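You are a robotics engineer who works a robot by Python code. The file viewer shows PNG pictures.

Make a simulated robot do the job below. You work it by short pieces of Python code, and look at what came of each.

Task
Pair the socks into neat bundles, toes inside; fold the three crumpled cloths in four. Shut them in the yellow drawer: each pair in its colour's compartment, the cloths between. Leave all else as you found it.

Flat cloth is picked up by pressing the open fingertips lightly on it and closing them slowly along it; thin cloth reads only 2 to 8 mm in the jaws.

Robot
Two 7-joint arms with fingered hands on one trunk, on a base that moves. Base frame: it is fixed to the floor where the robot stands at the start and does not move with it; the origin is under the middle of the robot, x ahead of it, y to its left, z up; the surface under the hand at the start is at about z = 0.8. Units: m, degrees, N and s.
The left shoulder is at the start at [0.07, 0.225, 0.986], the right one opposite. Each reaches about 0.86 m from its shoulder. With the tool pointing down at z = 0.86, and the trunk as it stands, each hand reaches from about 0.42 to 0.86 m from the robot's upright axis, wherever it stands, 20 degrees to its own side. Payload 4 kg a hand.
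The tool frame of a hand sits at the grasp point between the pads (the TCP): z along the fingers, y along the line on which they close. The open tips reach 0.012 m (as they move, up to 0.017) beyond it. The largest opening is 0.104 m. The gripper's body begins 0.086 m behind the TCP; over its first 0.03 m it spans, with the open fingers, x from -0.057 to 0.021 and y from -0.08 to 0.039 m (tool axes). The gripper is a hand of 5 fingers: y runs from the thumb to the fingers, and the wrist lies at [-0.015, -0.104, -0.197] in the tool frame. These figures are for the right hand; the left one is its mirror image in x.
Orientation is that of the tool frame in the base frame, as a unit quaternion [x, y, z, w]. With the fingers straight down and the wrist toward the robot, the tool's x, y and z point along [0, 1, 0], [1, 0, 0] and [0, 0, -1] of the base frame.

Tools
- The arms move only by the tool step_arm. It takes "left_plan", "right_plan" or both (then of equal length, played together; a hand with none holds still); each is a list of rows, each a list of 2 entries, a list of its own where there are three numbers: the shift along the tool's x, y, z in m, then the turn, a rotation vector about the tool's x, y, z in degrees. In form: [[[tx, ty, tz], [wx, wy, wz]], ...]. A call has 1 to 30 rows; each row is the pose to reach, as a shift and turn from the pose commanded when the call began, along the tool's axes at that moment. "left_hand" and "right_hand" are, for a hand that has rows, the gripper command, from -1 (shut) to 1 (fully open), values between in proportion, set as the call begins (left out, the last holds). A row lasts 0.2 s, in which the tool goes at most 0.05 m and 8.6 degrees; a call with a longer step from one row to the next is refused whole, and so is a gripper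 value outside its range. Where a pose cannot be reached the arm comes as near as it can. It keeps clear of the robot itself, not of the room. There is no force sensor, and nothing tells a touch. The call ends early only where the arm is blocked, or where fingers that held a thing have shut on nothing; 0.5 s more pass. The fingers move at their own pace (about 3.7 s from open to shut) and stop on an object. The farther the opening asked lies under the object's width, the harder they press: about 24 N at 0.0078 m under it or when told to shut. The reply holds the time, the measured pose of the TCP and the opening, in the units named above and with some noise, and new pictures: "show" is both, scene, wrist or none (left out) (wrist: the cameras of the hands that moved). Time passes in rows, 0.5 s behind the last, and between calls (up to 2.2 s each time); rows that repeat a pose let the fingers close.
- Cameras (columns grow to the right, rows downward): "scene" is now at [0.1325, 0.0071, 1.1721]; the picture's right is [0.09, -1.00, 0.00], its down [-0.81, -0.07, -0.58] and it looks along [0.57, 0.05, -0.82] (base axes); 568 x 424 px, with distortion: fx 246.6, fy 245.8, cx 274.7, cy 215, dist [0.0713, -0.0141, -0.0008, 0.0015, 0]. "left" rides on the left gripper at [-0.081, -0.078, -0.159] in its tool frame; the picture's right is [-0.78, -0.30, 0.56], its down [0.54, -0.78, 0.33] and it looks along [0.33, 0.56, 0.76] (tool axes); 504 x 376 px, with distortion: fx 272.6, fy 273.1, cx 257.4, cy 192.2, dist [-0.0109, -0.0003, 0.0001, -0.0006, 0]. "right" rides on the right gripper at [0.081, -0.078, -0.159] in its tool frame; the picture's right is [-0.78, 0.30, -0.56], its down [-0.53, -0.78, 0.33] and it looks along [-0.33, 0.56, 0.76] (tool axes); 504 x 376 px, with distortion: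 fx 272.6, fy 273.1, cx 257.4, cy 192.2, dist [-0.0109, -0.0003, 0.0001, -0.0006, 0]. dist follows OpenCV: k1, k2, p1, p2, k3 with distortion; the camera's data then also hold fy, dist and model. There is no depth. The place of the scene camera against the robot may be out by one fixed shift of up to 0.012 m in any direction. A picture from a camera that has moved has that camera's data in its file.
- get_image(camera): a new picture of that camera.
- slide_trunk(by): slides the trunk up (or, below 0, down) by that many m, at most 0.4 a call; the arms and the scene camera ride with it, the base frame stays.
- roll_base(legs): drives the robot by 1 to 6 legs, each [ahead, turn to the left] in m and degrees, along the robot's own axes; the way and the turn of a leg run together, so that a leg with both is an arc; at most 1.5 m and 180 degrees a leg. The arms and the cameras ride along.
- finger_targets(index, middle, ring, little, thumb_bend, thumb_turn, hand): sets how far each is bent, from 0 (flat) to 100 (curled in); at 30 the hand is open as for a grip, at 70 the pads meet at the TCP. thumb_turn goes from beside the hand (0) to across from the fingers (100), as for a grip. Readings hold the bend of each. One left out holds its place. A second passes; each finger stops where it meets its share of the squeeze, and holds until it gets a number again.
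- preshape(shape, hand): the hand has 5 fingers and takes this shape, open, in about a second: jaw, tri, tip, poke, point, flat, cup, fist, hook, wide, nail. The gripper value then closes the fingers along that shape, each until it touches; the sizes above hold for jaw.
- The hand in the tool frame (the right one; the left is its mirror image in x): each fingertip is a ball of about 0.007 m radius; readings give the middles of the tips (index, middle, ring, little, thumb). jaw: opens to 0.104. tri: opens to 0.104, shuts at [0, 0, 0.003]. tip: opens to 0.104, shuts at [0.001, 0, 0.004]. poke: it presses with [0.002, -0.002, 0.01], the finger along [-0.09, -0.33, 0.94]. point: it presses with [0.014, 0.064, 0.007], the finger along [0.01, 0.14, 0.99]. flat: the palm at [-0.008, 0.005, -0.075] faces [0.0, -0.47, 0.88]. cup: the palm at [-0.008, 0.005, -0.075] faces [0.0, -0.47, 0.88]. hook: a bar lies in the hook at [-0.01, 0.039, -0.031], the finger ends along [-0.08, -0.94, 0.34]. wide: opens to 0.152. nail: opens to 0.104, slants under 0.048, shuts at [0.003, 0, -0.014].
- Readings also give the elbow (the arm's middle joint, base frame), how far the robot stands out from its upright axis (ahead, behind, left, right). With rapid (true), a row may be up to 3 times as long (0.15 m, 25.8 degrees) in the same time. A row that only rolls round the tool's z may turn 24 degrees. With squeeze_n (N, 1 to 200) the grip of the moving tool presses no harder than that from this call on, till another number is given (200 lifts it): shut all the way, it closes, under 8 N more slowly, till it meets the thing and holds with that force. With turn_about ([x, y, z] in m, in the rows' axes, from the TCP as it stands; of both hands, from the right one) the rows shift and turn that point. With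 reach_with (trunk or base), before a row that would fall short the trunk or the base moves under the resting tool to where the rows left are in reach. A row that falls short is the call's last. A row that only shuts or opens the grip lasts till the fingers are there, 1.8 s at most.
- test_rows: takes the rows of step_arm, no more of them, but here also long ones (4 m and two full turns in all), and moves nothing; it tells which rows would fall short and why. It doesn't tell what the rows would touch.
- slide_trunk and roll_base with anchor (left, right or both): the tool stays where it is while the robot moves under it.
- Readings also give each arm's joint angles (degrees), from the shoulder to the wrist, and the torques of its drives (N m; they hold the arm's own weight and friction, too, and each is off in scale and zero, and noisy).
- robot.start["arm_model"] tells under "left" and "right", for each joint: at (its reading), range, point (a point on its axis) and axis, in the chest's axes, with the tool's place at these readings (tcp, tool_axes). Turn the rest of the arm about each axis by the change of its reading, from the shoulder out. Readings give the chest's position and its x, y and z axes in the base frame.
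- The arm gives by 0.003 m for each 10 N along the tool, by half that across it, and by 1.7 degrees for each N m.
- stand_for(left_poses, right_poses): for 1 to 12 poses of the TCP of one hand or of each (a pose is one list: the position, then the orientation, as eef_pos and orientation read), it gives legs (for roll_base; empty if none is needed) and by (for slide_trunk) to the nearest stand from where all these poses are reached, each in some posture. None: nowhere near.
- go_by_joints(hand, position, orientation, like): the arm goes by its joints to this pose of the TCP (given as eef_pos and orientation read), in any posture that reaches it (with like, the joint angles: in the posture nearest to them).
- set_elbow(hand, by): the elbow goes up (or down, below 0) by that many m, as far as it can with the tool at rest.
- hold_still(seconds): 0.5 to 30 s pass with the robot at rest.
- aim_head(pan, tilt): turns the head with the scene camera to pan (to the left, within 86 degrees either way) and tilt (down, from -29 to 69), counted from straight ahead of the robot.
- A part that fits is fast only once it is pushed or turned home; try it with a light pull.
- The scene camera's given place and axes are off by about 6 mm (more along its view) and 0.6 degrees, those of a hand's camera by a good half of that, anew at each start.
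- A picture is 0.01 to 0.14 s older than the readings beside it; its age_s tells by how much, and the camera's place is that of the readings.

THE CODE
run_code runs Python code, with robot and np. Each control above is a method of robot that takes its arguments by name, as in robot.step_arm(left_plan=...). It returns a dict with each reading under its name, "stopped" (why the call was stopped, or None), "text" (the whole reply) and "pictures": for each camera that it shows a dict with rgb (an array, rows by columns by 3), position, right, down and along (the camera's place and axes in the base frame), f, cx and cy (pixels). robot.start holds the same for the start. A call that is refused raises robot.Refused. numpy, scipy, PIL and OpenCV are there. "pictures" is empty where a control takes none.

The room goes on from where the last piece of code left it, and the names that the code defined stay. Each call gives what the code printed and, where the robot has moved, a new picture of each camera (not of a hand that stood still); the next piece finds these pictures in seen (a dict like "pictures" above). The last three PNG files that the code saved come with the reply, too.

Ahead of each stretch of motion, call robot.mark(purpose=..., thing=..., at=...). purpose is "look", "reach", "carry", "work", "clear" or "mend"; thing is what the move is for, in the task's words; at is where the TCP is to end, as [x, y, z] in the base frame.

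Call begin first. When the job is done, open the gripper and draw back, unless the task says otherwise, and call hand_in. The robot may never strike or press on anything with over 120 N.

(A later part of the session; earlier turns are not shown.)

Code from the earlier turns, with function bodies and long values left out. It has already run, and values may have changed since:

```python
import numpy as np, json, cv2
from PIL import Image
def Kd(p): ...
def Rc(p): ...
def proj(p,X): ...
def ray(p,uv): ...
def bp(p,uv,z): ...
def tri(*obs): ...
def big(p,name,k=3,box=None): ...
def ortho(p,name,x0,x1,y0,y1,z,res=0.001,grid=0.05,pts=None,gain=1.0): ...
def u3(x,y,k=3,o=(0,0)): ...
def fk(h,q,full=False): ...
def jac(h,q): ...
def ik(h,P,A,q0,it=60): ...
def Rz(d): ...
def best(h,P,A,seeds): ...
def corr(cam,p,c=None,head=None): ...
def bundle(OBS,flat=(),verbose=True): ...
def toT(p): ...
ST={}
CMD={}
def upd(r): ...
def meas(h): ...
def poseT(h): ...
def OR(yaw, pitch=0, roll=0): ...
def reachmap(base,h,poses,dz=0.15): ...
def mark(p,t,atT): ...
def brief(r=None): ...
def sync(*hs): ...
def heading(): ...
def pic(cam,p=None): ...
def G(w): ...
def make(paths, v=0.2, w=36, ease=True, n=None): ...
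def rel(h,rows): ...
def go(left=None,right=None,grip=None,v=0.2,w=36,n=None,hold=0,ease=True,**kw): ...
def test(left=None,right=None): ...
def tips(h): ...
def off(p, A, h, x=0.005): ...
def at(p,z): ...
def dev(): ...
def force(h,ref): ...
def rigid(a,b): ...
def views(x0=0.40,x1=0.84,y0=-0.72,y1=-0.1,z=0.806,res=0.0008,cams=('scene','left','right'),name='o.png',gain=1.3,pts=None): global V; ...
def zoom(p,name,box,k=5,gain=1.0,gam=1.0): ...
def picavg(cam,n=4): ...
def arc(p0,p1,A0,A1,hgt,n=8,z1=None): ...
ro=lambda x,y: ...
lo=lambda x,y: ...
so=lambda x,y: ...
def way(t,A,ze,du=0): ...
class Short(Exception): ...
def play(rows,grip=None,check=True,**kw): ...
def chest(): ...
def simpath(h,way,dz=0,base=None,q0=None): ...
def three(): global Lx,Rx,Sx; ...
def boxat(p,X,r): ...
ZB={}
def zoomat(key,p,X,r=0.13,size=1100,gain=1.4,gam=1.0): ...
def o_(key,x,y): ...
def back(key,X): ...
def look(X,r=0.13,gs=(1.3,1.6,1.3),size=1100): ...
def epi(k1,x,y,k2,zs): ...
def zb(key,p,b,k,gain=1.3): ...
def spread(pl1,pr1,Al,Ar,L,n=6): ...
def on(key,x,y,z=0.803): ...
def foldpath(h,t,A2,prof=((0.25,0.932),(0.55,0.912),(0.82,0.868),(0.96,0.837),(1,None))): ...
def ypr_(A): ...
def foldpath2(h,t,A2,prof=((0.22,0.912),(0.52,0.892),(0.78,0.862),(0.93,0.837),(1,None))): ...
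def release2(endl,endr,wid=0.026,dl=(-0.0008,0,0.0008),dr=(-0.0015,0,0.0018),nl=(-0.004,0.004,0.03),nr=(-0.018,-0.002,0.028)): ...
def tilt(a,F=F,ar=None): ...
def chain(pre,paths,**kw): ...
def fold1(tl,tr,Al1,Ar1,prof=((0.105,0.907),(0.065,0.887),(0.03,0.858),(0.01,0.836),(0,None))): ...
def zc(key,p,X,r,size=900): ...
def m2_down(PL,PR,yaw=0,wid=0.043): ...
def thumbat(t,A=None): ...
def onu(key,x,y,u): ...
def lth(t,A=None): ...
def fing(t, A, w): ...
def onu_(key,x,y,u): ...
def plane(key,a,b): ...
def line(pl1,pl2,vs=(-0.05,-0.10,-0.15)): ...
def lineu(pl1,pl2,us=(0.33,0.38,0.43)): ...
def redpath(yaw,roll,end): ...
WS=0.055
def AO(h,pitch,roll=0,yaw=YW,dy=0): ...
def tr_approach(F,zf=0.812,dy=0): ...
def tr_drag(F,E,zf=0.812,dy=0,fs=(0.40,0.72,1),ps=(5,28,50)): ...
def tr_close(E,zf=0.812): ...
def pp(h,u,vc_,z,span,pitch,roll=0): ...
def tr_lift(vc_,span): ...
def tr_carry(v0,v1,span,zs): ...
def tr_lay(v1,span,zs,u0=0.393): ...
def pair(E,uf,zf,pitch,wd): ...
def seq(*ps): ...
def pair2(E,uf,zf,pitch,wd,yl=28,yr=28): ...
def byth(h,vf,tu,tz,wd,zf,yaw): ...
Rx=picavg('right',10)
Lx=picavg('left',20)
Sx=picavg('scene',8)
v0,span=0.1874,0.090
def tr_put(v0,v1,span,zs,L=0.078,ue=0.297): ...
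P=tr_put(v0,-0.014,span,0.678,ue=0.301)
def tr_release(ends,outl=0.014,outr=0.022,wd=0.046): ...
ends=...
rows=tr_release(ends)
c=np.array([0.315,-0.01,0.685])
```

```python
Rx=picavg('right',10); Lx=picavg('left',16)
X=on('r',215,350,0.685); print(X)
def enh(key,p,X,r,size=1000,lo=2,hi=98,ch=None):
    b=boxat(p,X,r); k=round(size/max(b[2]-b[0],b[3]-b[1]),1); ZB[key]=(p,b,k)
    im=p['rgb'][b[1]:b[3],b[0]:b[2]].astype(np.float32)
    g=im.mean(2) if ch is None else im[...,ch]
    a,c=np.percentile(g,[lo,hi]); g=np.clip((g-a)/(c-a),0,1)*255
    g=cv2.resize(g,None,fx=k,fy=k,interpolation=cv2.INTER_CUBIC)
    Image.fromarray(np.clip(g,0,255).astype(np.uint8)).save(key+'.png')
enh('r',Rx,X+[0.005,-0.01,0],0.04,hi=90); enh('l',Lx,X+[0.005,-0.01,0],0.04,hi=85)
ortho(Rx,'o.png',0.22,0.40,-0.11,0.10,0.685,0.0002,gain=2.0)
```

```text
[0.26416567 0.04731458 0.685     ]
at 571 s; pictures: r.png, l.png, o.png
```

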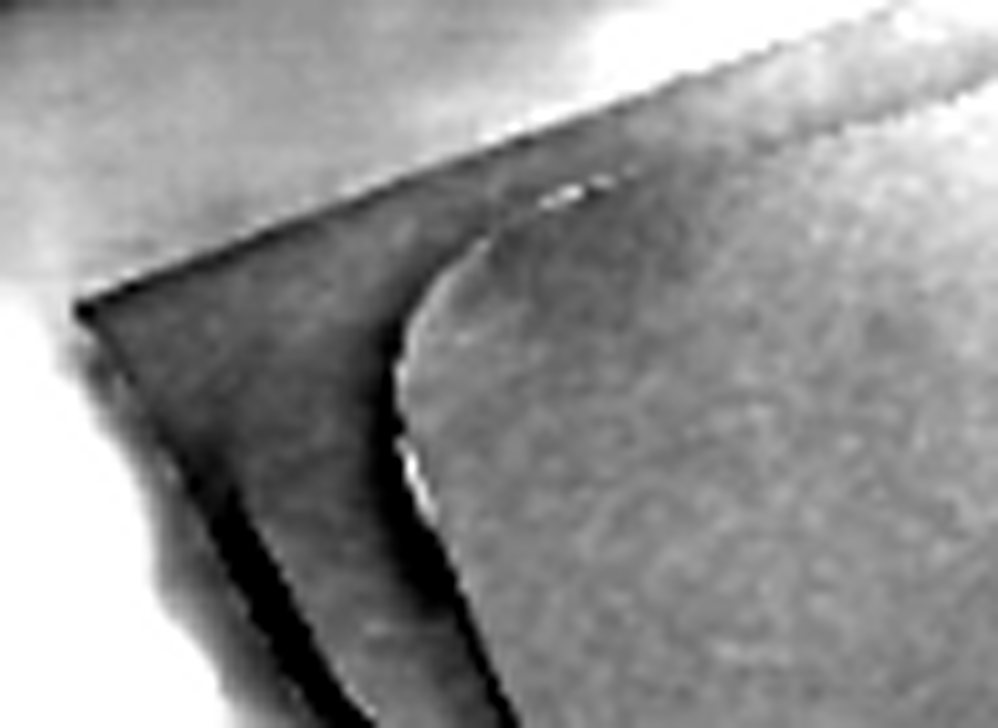

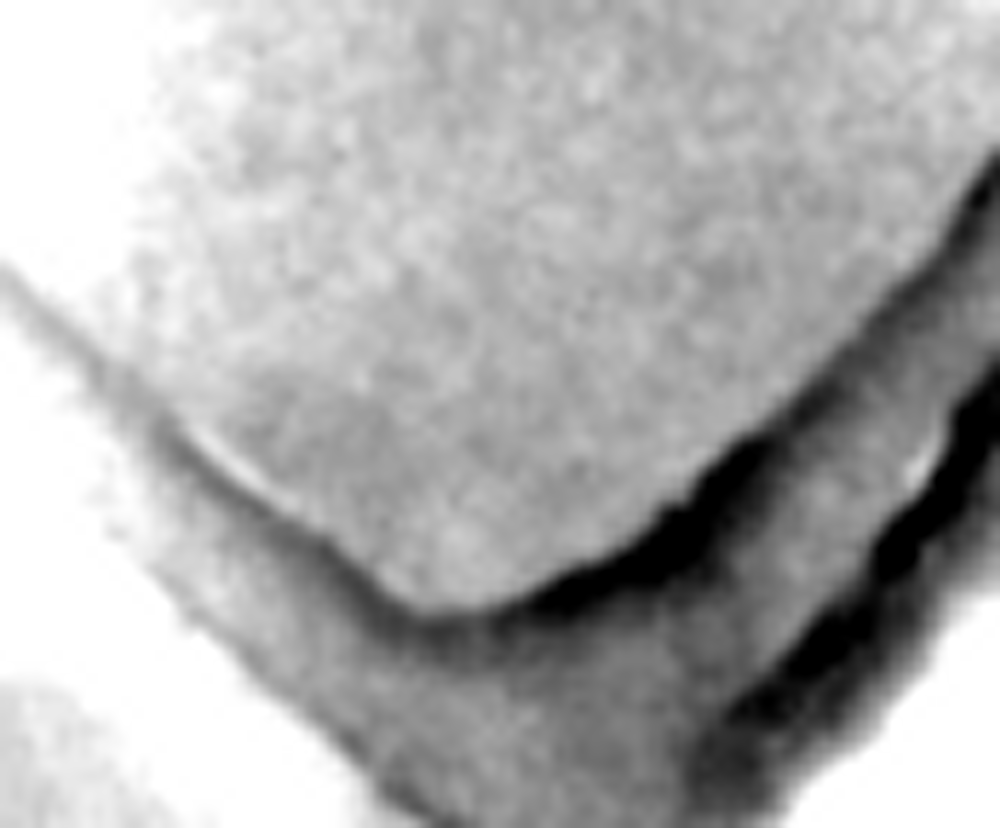

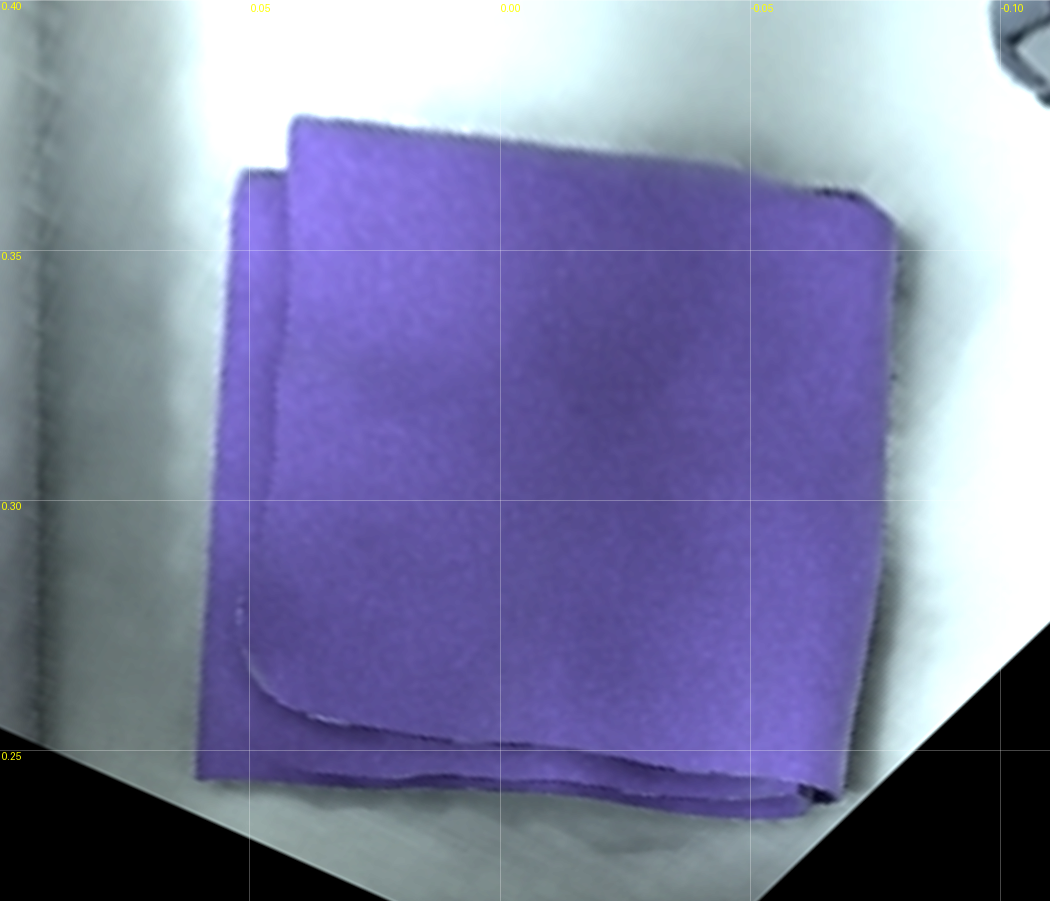

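```python
ortho(Sx,'o.png',0.40,0.66,-0.30,0.14,0.806,0.0004,gain=1.2)
c=np.array([0.50,0.02,0.805])
zoomat('r',Rx,c,r=0.12,size=1000,gain=1.3)
zoomat('l',Lx,c,r=0.12,size=1000,gain=1.3)
for n in ['F','plan1']: print(n,globals().get(n))
```

```text
F {'left': array([0.503 , 0.2255, 0.    ]), 'right': array([0.503, 0.147, 0.   ])}
plan1 [(0.0455, 0.4165, 0.7665), (0.04, 0.4165, 0.772), (0.0343, 0.415, 0.778), (0.0287, 0.4135, 0.784), (0.024, 0.412, 0.788), (0.024, 0.4115, 0.7885)]
at 571 s; pictures: o.png, r.png, l.png
```

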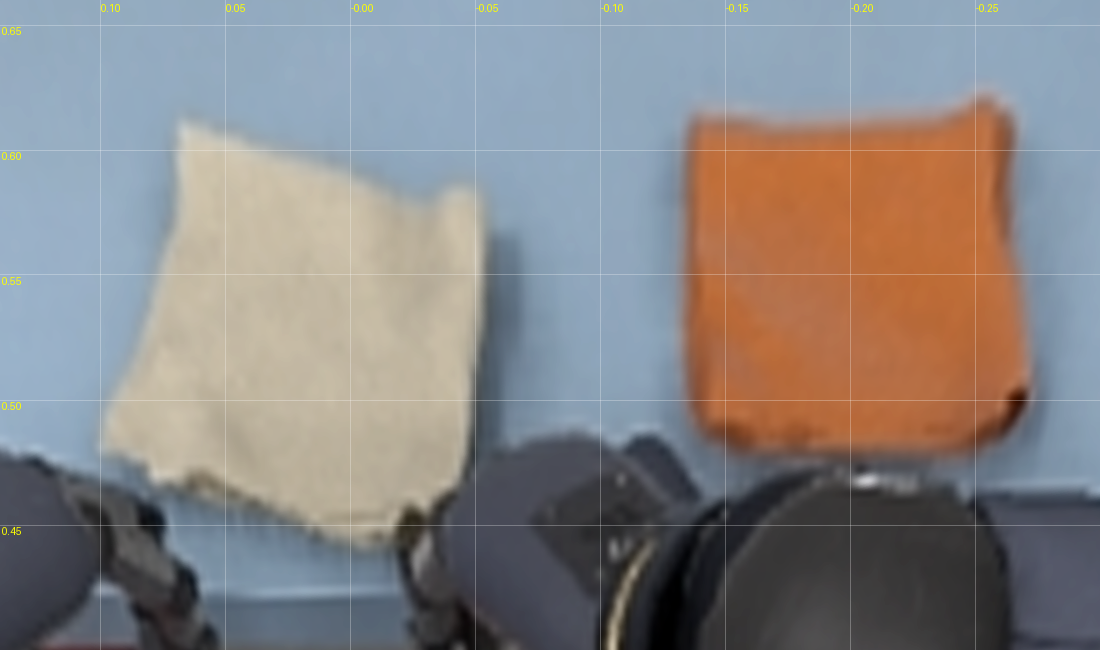

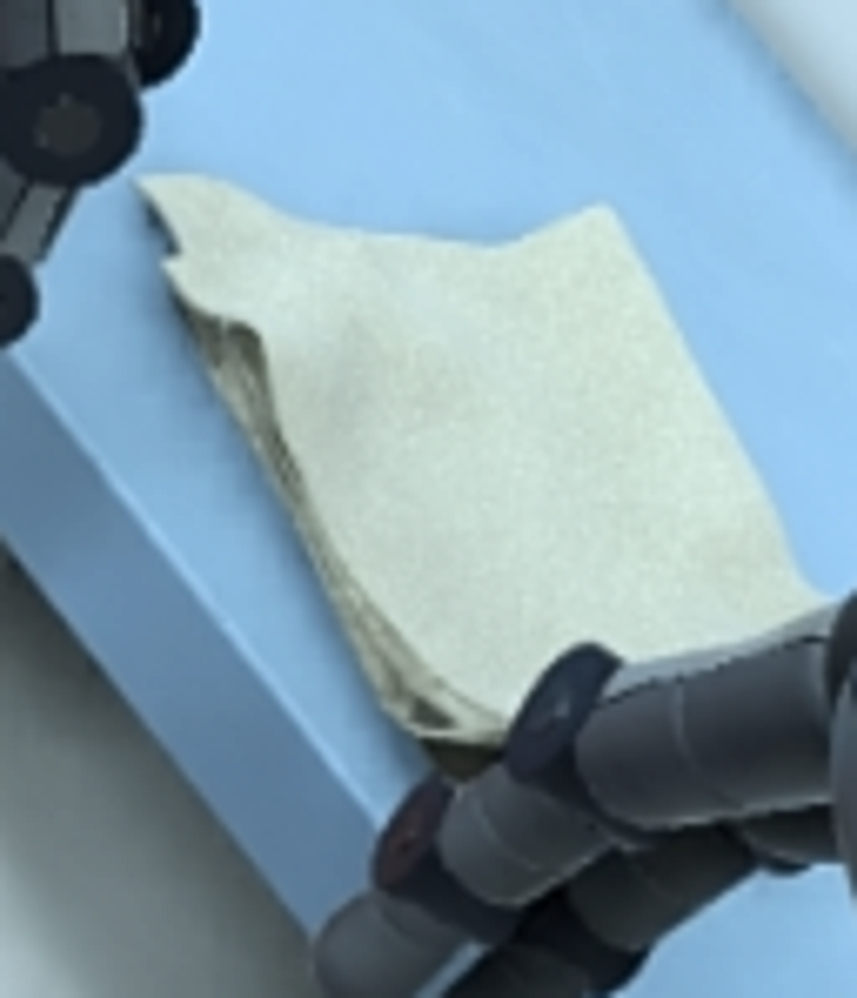

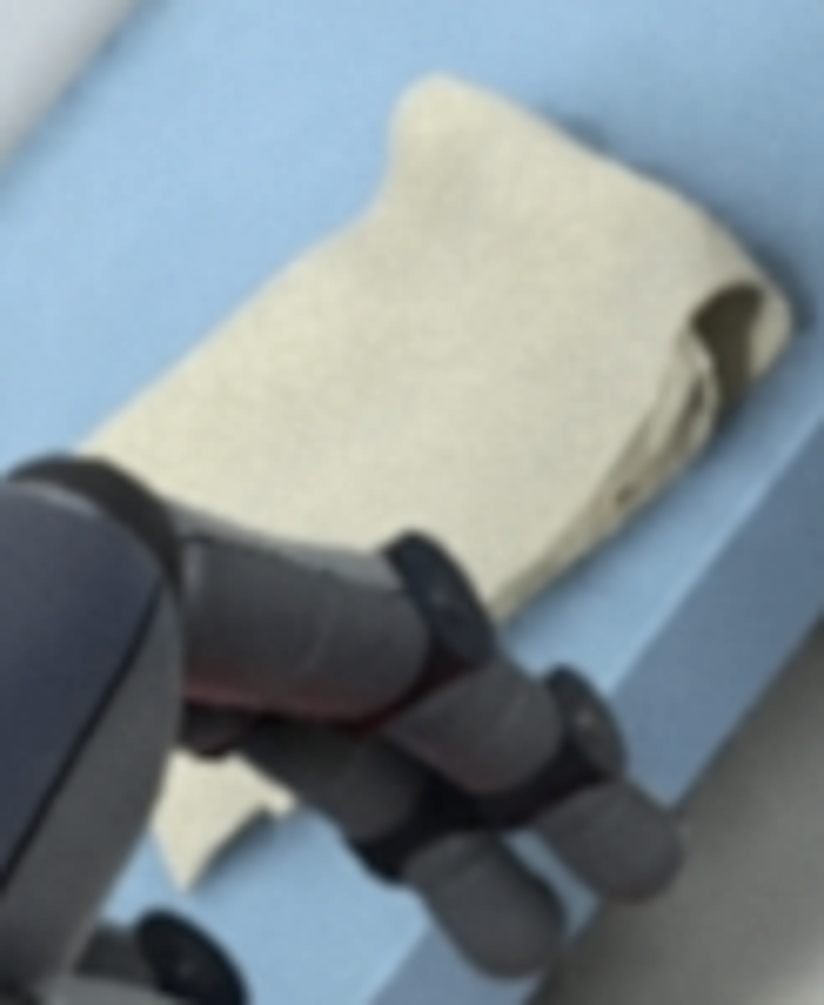

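```python
print('L2 corner',tri(o_('r',135,178),o_('l',187,890)))
print('L1 corner',tri(o_('r',163,265),o_('l',285,815)))
print('far-left',on('r',605,205,0.807))
for nm,x,y in(('outer fold tip',795,320),('outer top',745,285),('inner fold',715,400),('inner top',692,328),('bottom a',715,445),('bottom b',600,545),('top b',600,480),('far right',440,75)):
    print(nm); epi('l',x,y,['r'],(0.803,0.81,0.82))
for x,y in((175,310),(230,410),(300,540),(385,710)): print('bottom edge',on('r',x,y,0.802).round(3))
```

```text
L2 corner (array([0.4883, 0.1023, 0.7995]), [0.0008, 0.0008])
L1 corner (array([0.4725, 0.0802, 0.8033]), [0.0005, 0.0005])
far-left [0.63050475 0.0723436  0.807     ]
outer fold tip
[ 0.445 -0.037  0.803] [('r', [492.0, 841.0])]
[ 0.436 -0.033  0.81 ] [('r', [474.0, 820.0])]
[ 0.422 -0.028  0.82 ] [('r', [447.0, 785.0])]
outer top
[ 0.462 -0.041  0.803] [('r', [557.0, 823.0])]
[ 0.452 -0.037  0.81 ] [('r', [540.0, 802.0])]
[ 0.438 -0.031  0.82 ] [('r', [514.0, 769.0])]
inner fold
[ 0.449 -0.019  0.803] [('r', [434.0, 746.0])]
[ 0.439 -0.016  0.81 ] [('r', [417.0, 725.0])]
[ 0.426 -0.011  0.82 ] [('r', [390.0, 691.0])]
inner top
[ 0.467 -0.03   0.803] [('r', [530.0, 764.0])]
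[ 0.457 -0.026  0.81 ] [('r', [514.0, 744.0])]
[ 0.442 -0.021  0.82 ] [('r', [488.0, 712.0])]
bottom a
[ 0.441 -0.011  0.803] [('r', [382.0, 725.0])]
[ 0.432 -0.009  0.81 ] [('r', [364.0, 703.0])]
[ 0.419 -0.004  0.82 ] [('r', [337.0, 669.0])]
bottom b
[0.449 0.012 0.803] [('r', [319.0, 599.0])]
[0.439 0.014 0.81 ] [('r', [302.0, 578.0])]
[0.426 0.017 0.82 ] [('r', [275.0, 545.0])]
top b
[0.46  0.002 0.803] [('r', [394.0, 629.0])]
[0.45  0.004 0.81 ] [('r', [377.0, 608.0])]
[0.436 0.008 0.82 ] [('r', [351.0, 576.0])]
far right
[ 0.613 -0.072  0.803] [('r', [951.0, 707.0])]
[ 0.597 -0.067  0.81 ] [('r', [938.0, 691.0])]
[ 0.574 -0.059  0.82 ] [('r', [919.0, 667.0])]
bottom edge [0.47  0.072 0.802]
bottom edge [0.464 0.05  0.802]
bottom edge [0.456 0.024 0.802]
bottom edge [ 0.446 -0.009  0.802]
at 571 s; pictures: none, as the robot has not moved
```

```python
def drag_plan(F,E,dy,zf=0.811,y0=30,y1=24,fs=(0.35,0.66,0.83,1),ps={'left':(0,3,28,50),'right':(6,22,37,50)},roll=2):
    ap={}; dr={}
    for h,s in(('left',1),('right',-1)):
        f0=np.array(F[h][:2]); e0=np.array(E[h][:2])
        ap[h]=[fing(at(f0+[-0.035,0.006*s],0.853),AO(h,4,roll,yaw=y0,dy=dy*0.8),WS),fing(at(f0,0.831),AO(h,0,roll,yaw=y0,dy=dy),WS),fing(at(f0,zf),AO(h,0,roll,yaw=y0,dy=dy),WS)]
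        dr[h]=[fing(at(f0+(e0-f0)*f,zf),AO(h,p_,roll*(1-f),yaw=y0+(y1-y0)*f,dy=dy*(1-f)),WS) for f,p_ in zip(fs,ps[h])]
    return ap,dr
def thumb_of(P,w): return P[0]+P[1]@np.array([0,-w/2-0.0075,0.0025])
O=np.array([0.442,-0.02]); a=np.radians(16.5); e1=np.array([np.cos(a),-np.sin(a)]); e2=np.array([np.sin(a),np.cos(a)])
F={'right':O+0.046*e1+0.010*e2,'left':O+0.046*e1+0.087*e2}
E={'right':np.array([0.455,-0.026]),'left':np.array([0.455,0.056])}
print(F)
ap,dr=drag_plan(F,E,-16.5)
r1=make(ap,0.17,30); rows=chain(r1,dr,v=0.06,w=28)
print(len(r1['left']),len(rows['left']))
for h in rows: print(h,[thumb_of(x,WS).round(3).tolist() for x in rows[h]])
print([round(float(np.linalg.norm((l[0]+l[1]@[-0.081,-0.078,-0.159])-(r[0]+r[1]@[0.081,-0.078,-0.159]))),3) for l,r in zip(rows['left'],rows['right'])])
print(robot.test_rows(**{h+'_plan':rel(h,rows[h]) for h in rows})['text'])
```

```text
{'right': array([ 0.48894586, -0.02347651]), 'left': array([0.51081504, 0.05035261])}
7 22
left [[0.323, 0.094, 0.834], [0.354, 0.098, 0.843], [0.385, 0.101, 0.848], [0.414, 0.103, 0.849], [0.446, 0.102, 0.846], [0.463, 0.1, 0.827], [0.463, 0.1, 0.812], [0.455, 0.099, 0.813], [0.442, 0.097, 0.813], [0.432, 0.094, 0.812], [0.424, 0.093, 0.811], [0.418, 0.091, 0.81], [0.414, 0.09, 0.807], [0.412, 0.089, 0.801], [0.411, 0.087, 0.794], [0.41, 0.086, 0.788], [0.41, 0.084, 0.781], [0.41, 0.082, 0.776], [0.411, 0.08, 0.771], [0.411, 0.078, 0.766], [0.413, 0.076, 0.761], [0.413, 0.075, 0.759]]
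right [[0.315, -0.076, 0.834], [0.336, -0.068, 0.843], [0.357, -0.06, 0.848], [0.379, -0.052, 0.849], [0.406, -0.044, 0.846], [0.422, -0.04, 0.827], [0.422, -0.04, 0.812], [0.418, -0.041, 0.811], [0.413, -0.044, 0.807], [0.41, -0.045, 0.802], [0.407, -0.047, 0.796], [0.406, -0.048, 0.789], [0.406, -0.048, 0.785], [0.406, -0.047, 0.781], [0.407, -0.047, 0.778], [0.408, -0.047, 0.775], [0.409, -0.047, 0.771], [0.41, -0.046, 0.768], [0.411, -0.046, 0.766], [0.412, -0.045, 0.763], [0.413, -0.045, 0.76], [0.413, -0.045, 0.759]]
[0.107, 0.1, 0.093, 0.085, 0.071, 0.059, 0.059, 0.058, 0.057, 0.062, 0.072, 0.083, 0.089, 0.09, 0.091, 0.093, 0.094, 0.095, 0.095, 0.095, 0.094, 0.094]
every row is in reach
left fingertips at the last pose, as now bent (base frame): [[0.427, 0.156, 0.81], [0.431, 0.174, 0.811], [0.362, 0.202, 0.818], [0.358, 0.214, 0.821], [0.383, 0.173, 0.757]]
right fingertips at the last pose, as now bent (base frame): [[0.444, 0.091, 0.811], [0.455, 0.078, 0.811], [0.408, 0.021, 0.817], [0.41, 0.009, 0.821], [0.413, 0.057, 0.758]]
at 571 s; pictures: scene
```

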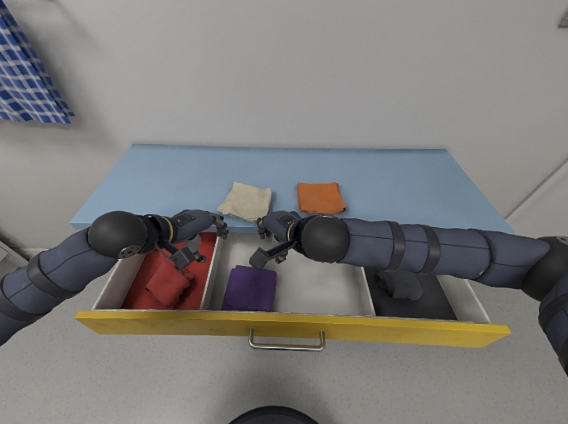

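```python
mark('reach','beige cloth',rows['right'][-1][0])
play(rows)
brief(); three(); print(tips('left').round(4),tips('right').round(4))
c=np.array([0.43,0.015,0.80])
zoomat('r',Rx,c,r=0.10,size=1000,gain=1.2)
zoomat('l',Lx,c,r=0.10,size=1000,gain=1.2)
ortho(Sx,'o.png',0.36,0.60,-0.12,0.16,0.804,0.0003,gain=1.2)
```

```text
left [0.4331 0.0666 0.7874] ypr [-23.6  50.   -0.3] w 0.0547 q [7, 30, -26, 102, 10, -8, 20]
right [ 0.4335 -0.0365  0.7872] ypr [24.  50.2 -0. ] w 0.0544 q [46, 26, -85, 97, -46, -51, 100]
t 576.3 stopped None
[[0.4532 0.0482 0.8119]
 [0.4598 0.0644 0.8114]
 [0.4005 0.1088 0.8176]
 [0.3996 0.1208 0.8208]
 [0.414  0.0747 0.7574]] [[ 0.4536 -0.0193  0.8104]
 [ 0.4603 -0.034   0.8119]
 [ 0.4004 -0.0778  0.8173]
 [ 0.3995 -0.0905  0.8214]
 [ 0.4149 -0.0456  0.757 ]]
at 576 s; pictures: scene, right, left, r.png, l.png, o.png
```

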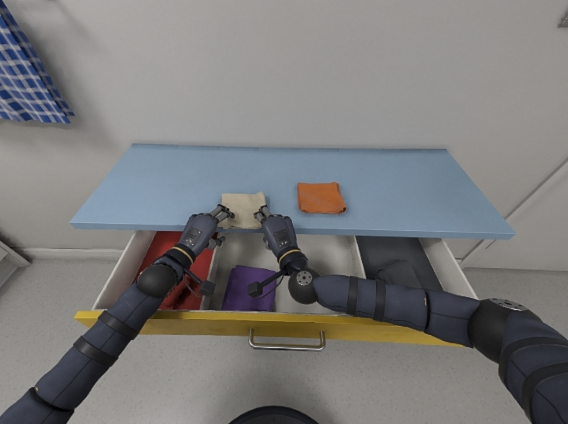

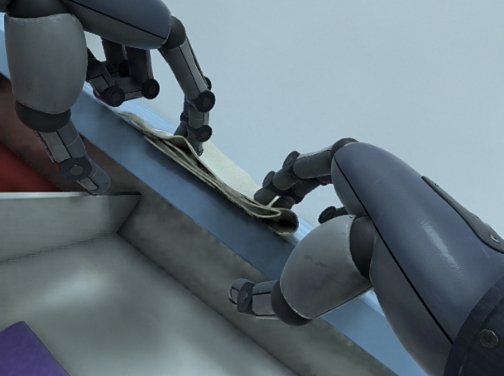

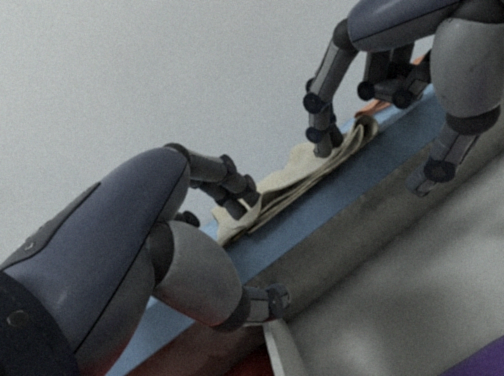

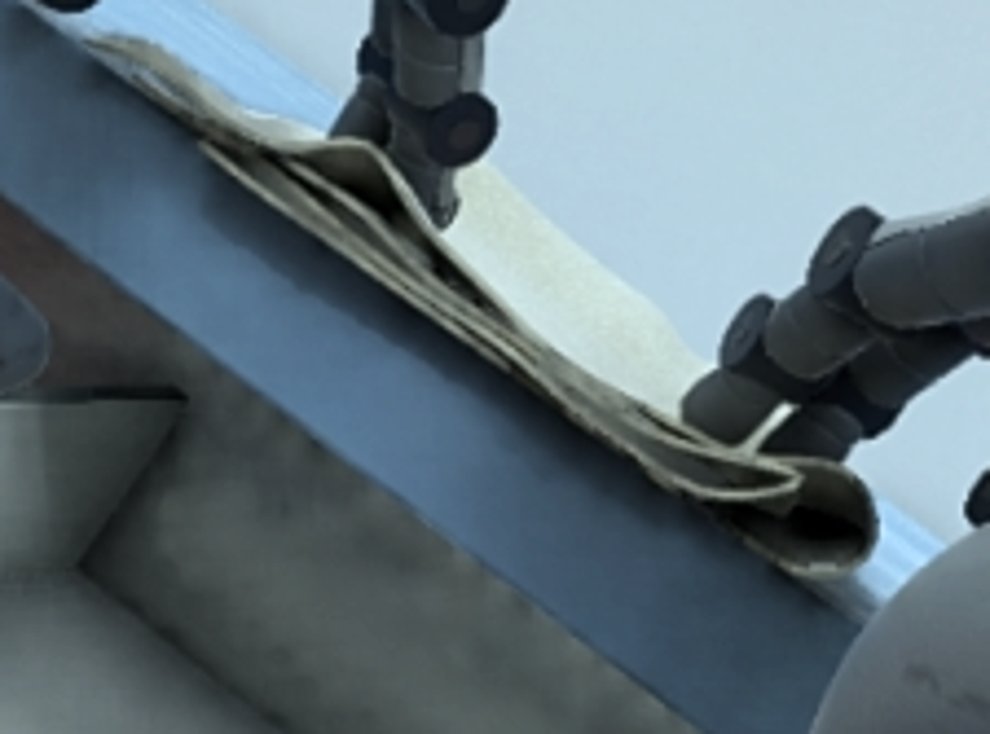

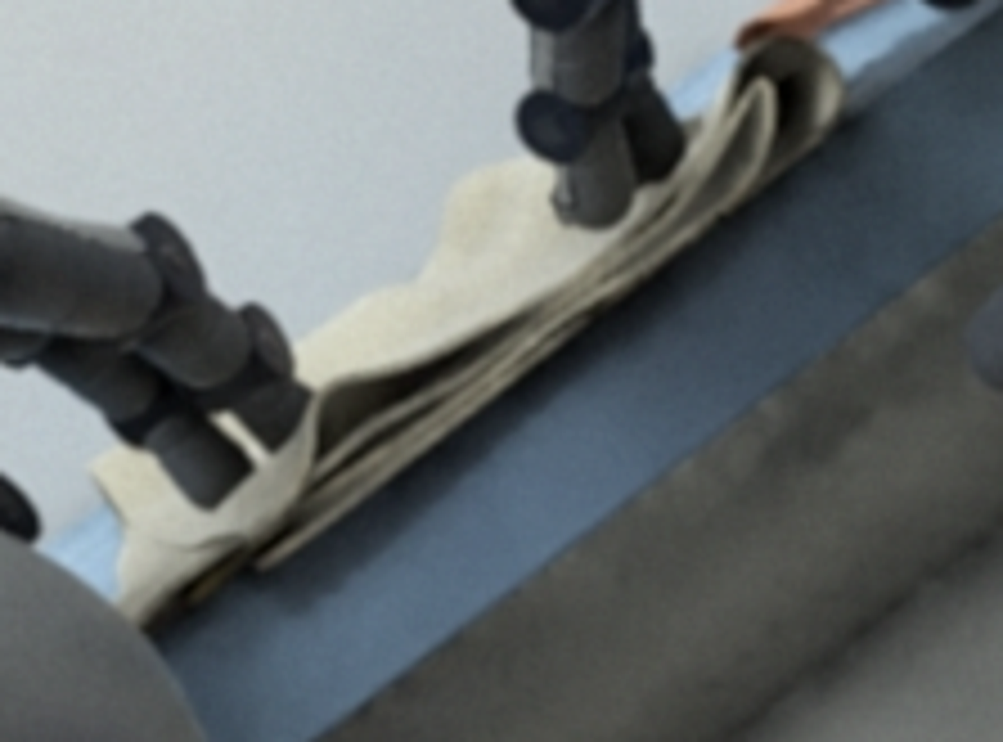

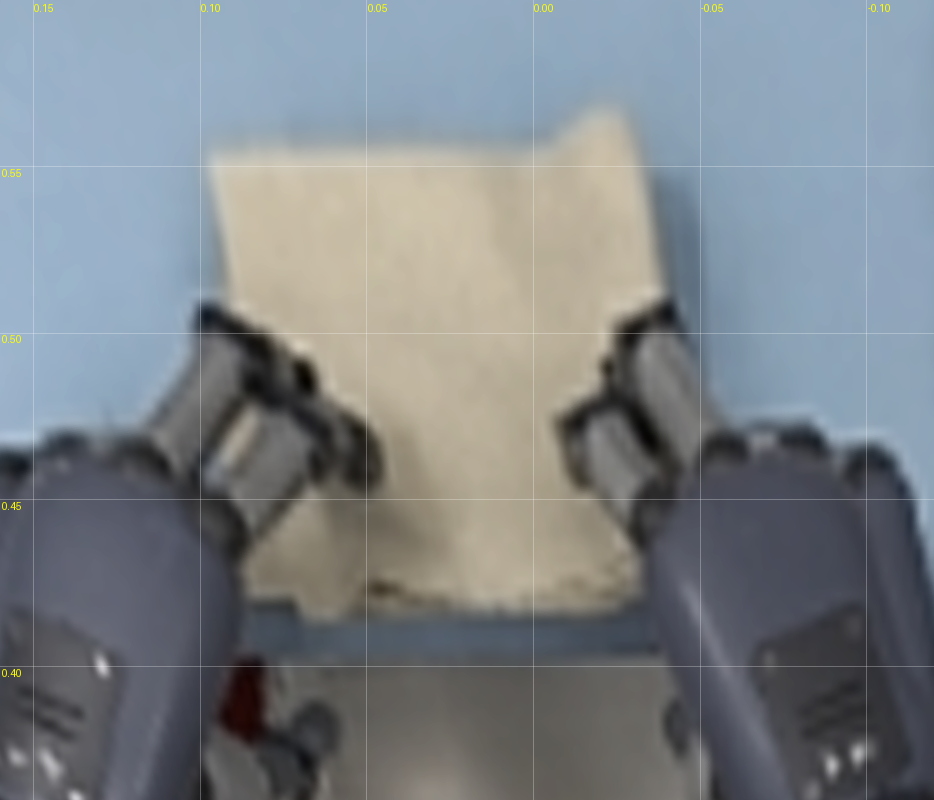

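```python
print('L4 corner',tri(o_('r',203,145),o_('l',260,568)))
print('outer fold',tri(o_('r',872,535),o_('l',838,90)))
print('outer fold bottom',tri(o_('r',800,572),o_('l',805,148)))
print('inner fold',tri(o_('r',798,480),o_('l',765,80)))
print('inner bottom',tri(o_('r',720,497),o_('l',745,180)))
print('L1 corner',tri(o_('r',262,148),o_('l',240,540)))
print('L1 bump',tri(o_('r',365,143),o_('l',320,385)))
print('ring',tips('left')[2:4])
```

```text
L4 corner (array([0.4218, 0.0679, 0.8012]), [0.0009, 0.0009])
outer fold (array([ 0.4287, -0.0514,  0.8098]), [0.0044, 0.0044])
outer fold bottom (array([ 0.4399, -0.0472,  0.8004]), [0.0011, 0.0011])
inner fold (array([ 0.4208, -0.0375,  0.8146]), [0.0003, 0.0003])
inner bottom (array([ 0.4282, -0.0296,  0.8039]), [0.0012, 0.0012])
L1 corner (array([0.4389, 0.0685, 0.8041]), [0.0011, 0.0011])
L1 bump (array([0.4192, 0.0453, 0.8172]), [0.0003, 0.0003])
ring [[0.40053337 0.1087535  0.81760602]
 [0.39963044 0.12075003 0.82077272]]
at 576 s; pictures: none, as the robot has not moved
```

```python
rows={'left':[],'right':[]}
st=[(0.0494,0.452,0.454,50),(0.0438,0.447,0.450,50),(0.0382,0.442,0.445,50),(0.0326,0.4375,0.440,50),(0.027,0.434,0.4365,49),(0.024,0.4325,0.435,48)]
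for i,(wd,ur,ul,pit) in enumerate(st):
    f=(i+1)/len(st)
    rows['left'].append(fing((ul,0.056,0.8101),AO('left',pit,2*f,yaw=24-6*f),wd))
    rows['right'].append(fing((ur,-0.026,0.8101),AO('right',pit,0,yaw=24-3*f),wd))
    print(thumb_of(rows['left'][-1],wd).round(4),thumb_of(rows['right'][-1],wd).round(4))
mark('reach','beige cloth',rows['right'][-1][0])
play(rows,{'left':0.024,'right':0.024})
brief(); three(); print(tips('left').round(4),tips('right').round(4))
c=np.array([0.415,0.015,0.80])
zoomat('r',Rx,c,r=0.085,size=1000,gain=1.2)
zoomat('l',Lx,c,r=0.085,size=1000,gain=1.2)
ortho(Sx,'o.png',0.36,0.60,-0.12,0.16,0.804,0.0003,gain=1.2)
```

```text
[0.4154 0.0724 0.7625] [ 0.4136 -0.0427  0.7625]
[0.4145 0.0704 0.7668] [ 0.4117 -0.041   0.7668]
[0.4126 0.0685 0.7711] [ 0.4099 -0.0393  0.7711]
[0.4108 0.0667 0.7754] [ 0.4087 -0.0377  0.7754]
[0.41   0.0652 0.7801] [ 0.4079 -0.0363  0.7801]
[0.4098 0.0643 0.7829] [ 0.4077 -0.0355  0.7829]
left [0.4204 0.0607 0.7998] ypr [-17.9  48.   -2.2] w 0.023 q [3, 24, -21, 109, 6, -18, 19]
right [ 0.4197 -0.0321  0.7985] ypr [21.4 47.9 -0.2] w 0.023 q [47, 25, -86, 101, -39, -57, 94]
t 578.0 stopped None
[[0.4303 0.0495 0.8098]
 [0.4365 0.0651 0.8107]
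 [0.3841 0.1016 0.8332]
 [0.3825 0.1126 0.8358]
 [0.415  0.0611 0.7924]] [[ 0.4314 -0.018   0.8088]
 [ 0.4382 -0.0343  0.8104]
 [ 0.3857 -0.0711  0.8305]
 [ 0.3844 -0.0837  0.8349]
 [ 0.41   -0.037   0.7817]]
at 578 s; pictures: scene, right, left, r.png, l.png, o.png
```

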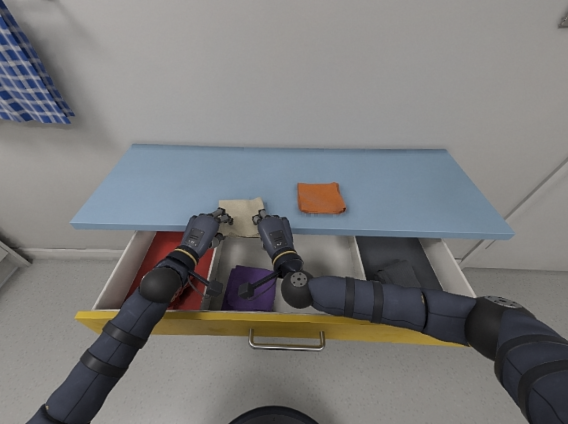

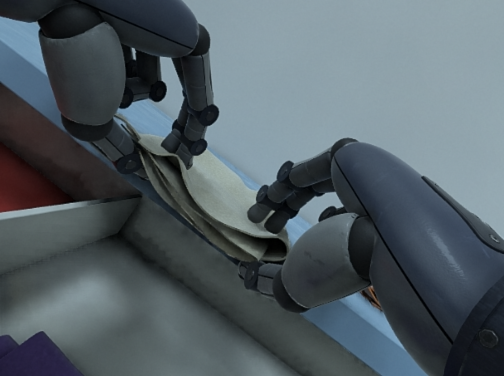

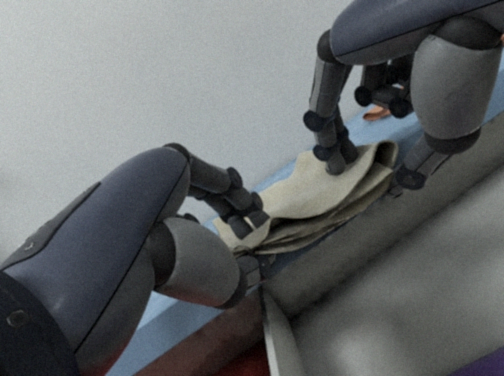

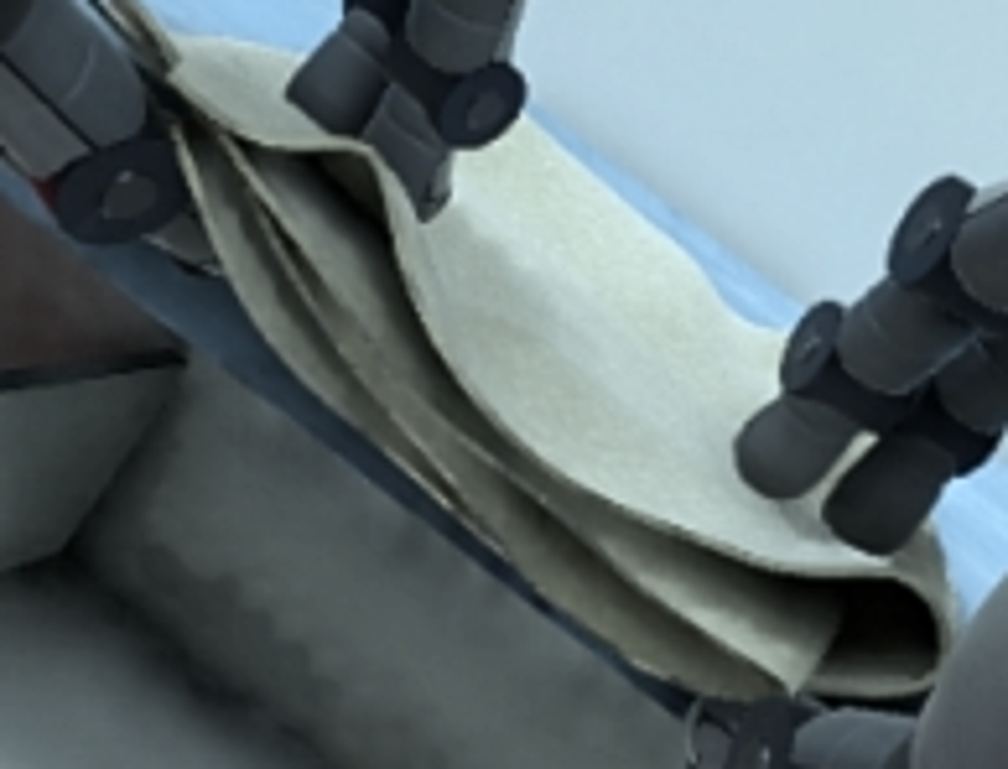

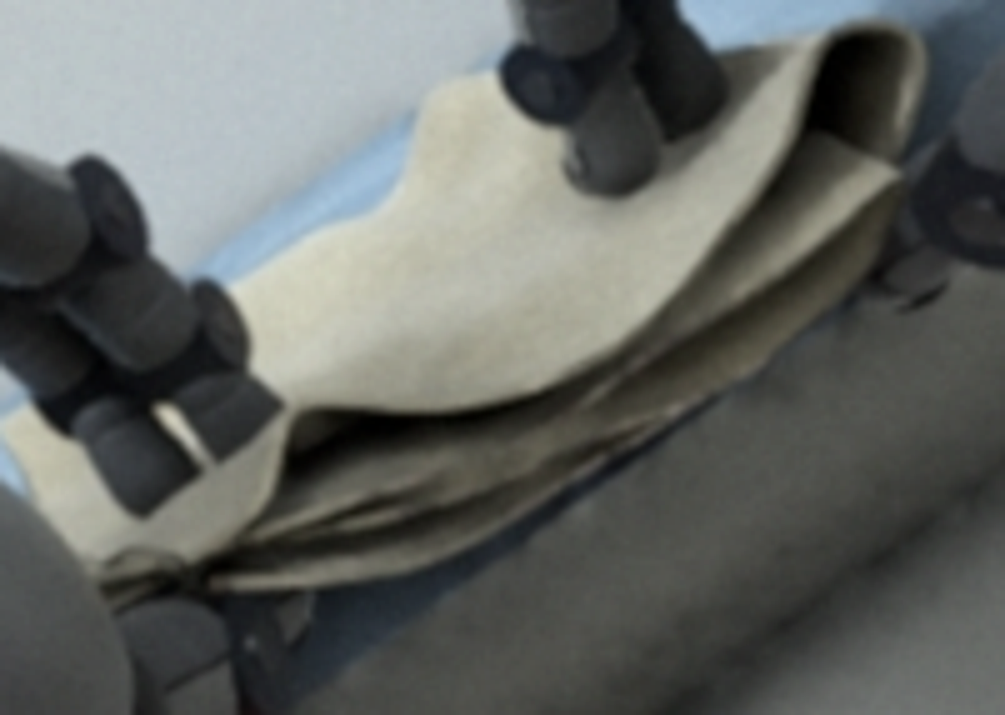

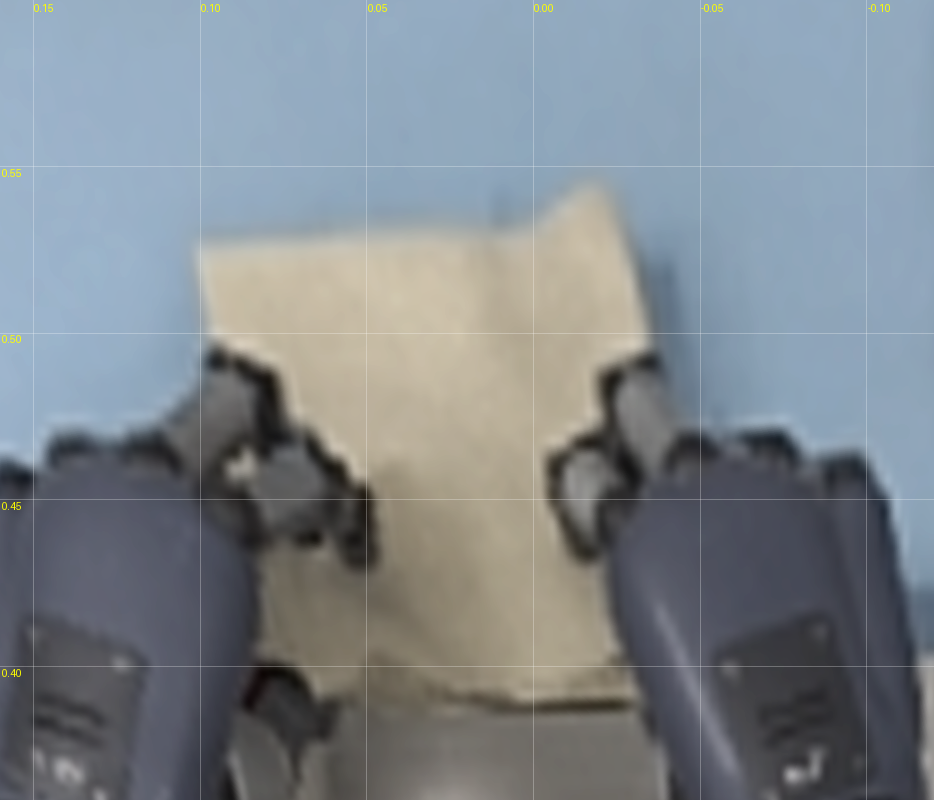

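```python
print('inner fold tip',tri(o_('r',795,692),o_('l',900,175)))
print('outer loop',tri(o_('r',942,640),o_('l',922,55)))
for x,y in((820,693),(870,697),(925,688)):
    print(x,y); epi('r',x,y,['l'],(0.79,0.795,0.80,0.805))
print('L4 corner',tri(o_('r',178,125),o_('l',205,585)))
```

```text
inner fold tip (array([ 0.4031, -0.0389,  0.7938]), [0.0007, 0.0007])
outer loop (array([ 0.3998, -0.0482,  0.8084]), [0.0031, 0.0031])
820 693
[ 0.425 -0.045  0.79 ] [('l', [860.0, 170.0])]
[ 0.408 -0.042  0.795] [('l', [893.0, 149.0])]
[ 0.391 -0.04   0.8  ] [('l', [933.0, 124.0])]
[ 0.373 -0.037  0.805] [('l', [982.0, 94.0])]
870 697
[ 0.439 -0.053  0.79 ] [('l', [855.0, 139.0])]
[ 0.421 -0.05   0.795] [('l', [886.0, 120.0])]
[ 0.402 -0.046  0.8  ] [('l', [923.0, 97.0])]
[ 0.384 -0.043  0.805] [('l', [969.0, 68.0])]
925 688
[ 0.464 -0.063  0.79 ] [('l', [828.0, 108.0])]
[ 0.444 -0.059  0.795] [('l', [856.0, 91.0])]
[ 0.423 -0.055  0.8  ] [('l', [889.0, 70.0])]
[ 0.402 -0.051  0.805] [('l', [931.0, 44.0])]
L4 corner (array([0.4023, 0.0651, 0.8035]), [0.001, 0.001])
at 578 s; pictures: none, as the robot has not moved
```

```python
for k,v_ in ST.items():
    if k.startswith(('left_','right_')) and 'pictures' not in k: print(k,v_)
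```

```text
left_eef_pos [0.3932, 0.1606, 0.7998]
left_orientation [0.673, 0.618, 0.265, 0.309]
left_gripper_width 0.023
left_shape tri
left_bend [63.0, 62.0, 97.0, 98.0, 64.0, 100.0]
left_fingertips [[-0.0075, 0.0161, 0.0032], [0.0092, 0.0175, 0.0028], [0.0256, -0.0067, -0.0583], [0.0353, -0.008, -0.0641], [-0.0013, -0.009, 0.0011]]
left_joint angles [3.2, 24.2, -20.8, 108.6, 6.5, -17.5, 18.9]
left_joint torques [4.39, 3.3, 3.1, 5.5, -0.14, 0.14, 0.2]
left_elbow [-0.124, 0.248, 0.809]
right_eef_pos [0.415, 0.0704, 0.7985]
right_orientation [0.42, 0.812, 0.36, 0.188]
right_gripper_width 0.023
right_shape tri
right_bend [60.0, 60.0, 95.0, 96.0, 60.0, 100.0]
right_fingertips [[0.0089, 0.0184, 0.0049], [-0.0088, 0.0198, 0.0042], [-0.0242, -0.007, -0.0554], [-0.0355, -0.0077, -0.0626], [-0.001, -0.0197, 0.0032]]
right_joint angles [46.6, 24.6, -85.7, 100.9, -39.3, -57.3, 93.9]
right_joint torques [12.9, -0.86, 5.13, 3.5, -0.98, -0.05, 0.02]
right_elbow [0.246, -0.373, 0.9]
at 578 s; pictures: none, as the robot has not moved
```

```python
rows={'left':[],'right':[]}
for (wd,ur,zf,pit),(wl,ul,zl,pl) in zip([(0.0184,0.431,0.8101,47),(0.0128,0.4275,0.8104,45),(0.0075,0.424,0.8118,43),(0.005,0.4215,0.8138,41)],[(0.018,0.432,0.8103,47),(0.0135,0.428,0.8108,45),(0.009,0.4245,0.812,43),(0.007,0.422,0.814,41)]):
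    rows['left'].append(fing((ul,0.056,zl),AO('left',pl,2,yaw=18),wl))
    rows['right'].append(fing((ur,-0.026,zf),AO('right',pit,0,yaw=21),wd))
    print(thumb_of(rows['left'][-1],wl).round(4),thumb_of(rows['right'][-1],wd).round(4))
for h in rows: rows[h]+=[rows[h][-1]]*1
mark('reach','beige cloth',rows['right'][-1][0])
play(rows,{'left':0,'right':0},squeeze_n=10)
brief(); three(); print(tips('left').round(4),tips('right').round(4))
c=np.array([0.415,0.015,0.81])
zoomat('r',Rx,c,r=0.085,size=1000,gain=1.2)
zoomat('l',Lx,c,r=0.085,size=1000,gain=1.2)
```

```text
[0.4102 0.0631 0.7879] [ 0.4093 -0.0343  0.7874]
[0.4085 0.0624 0.7924] [ 0.4088 -0.0332  0.7925]
[0.4075 0.0616 0.7974] [ 0.4084 -0.032   0.7982]
[0.406  0.0613 0.8014] [ 0.4072 -0.0315  0.8025]
left [0.4121 0.0596 0.8103] ypr [-17.8  41.2  -2.1] w 0.0122 q [6, 26, -22, 114, 9, -30, 20]
right [ 0.4133 -0.0299  0.8115] ypr [21.1 41.1  0. ] w 0.0 q [50, 25, -85, 105, -25, -60, 85]
t 579.7 stopped None
[[0.4188 0.0476 0.8158]
 [0.4246 0.0645 0.8163]
 [0.376  0.0995 0.8551]
 [0.3774 0.1122 0.8585]
 [0.4084 0.0604 0.8057]] [[ 0.4154 -0.0189  0.8105]
 [ 0.4211 -0.0354  0.8082]
 [ 0.3831 -0.0675  0.8486]
 [ 0.3823 -0.0799  0.8536]
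 [ 0.4071 -0.0326  0.7994]]
at 581 s; pictures: scene, right, left, r.png, l.png
```

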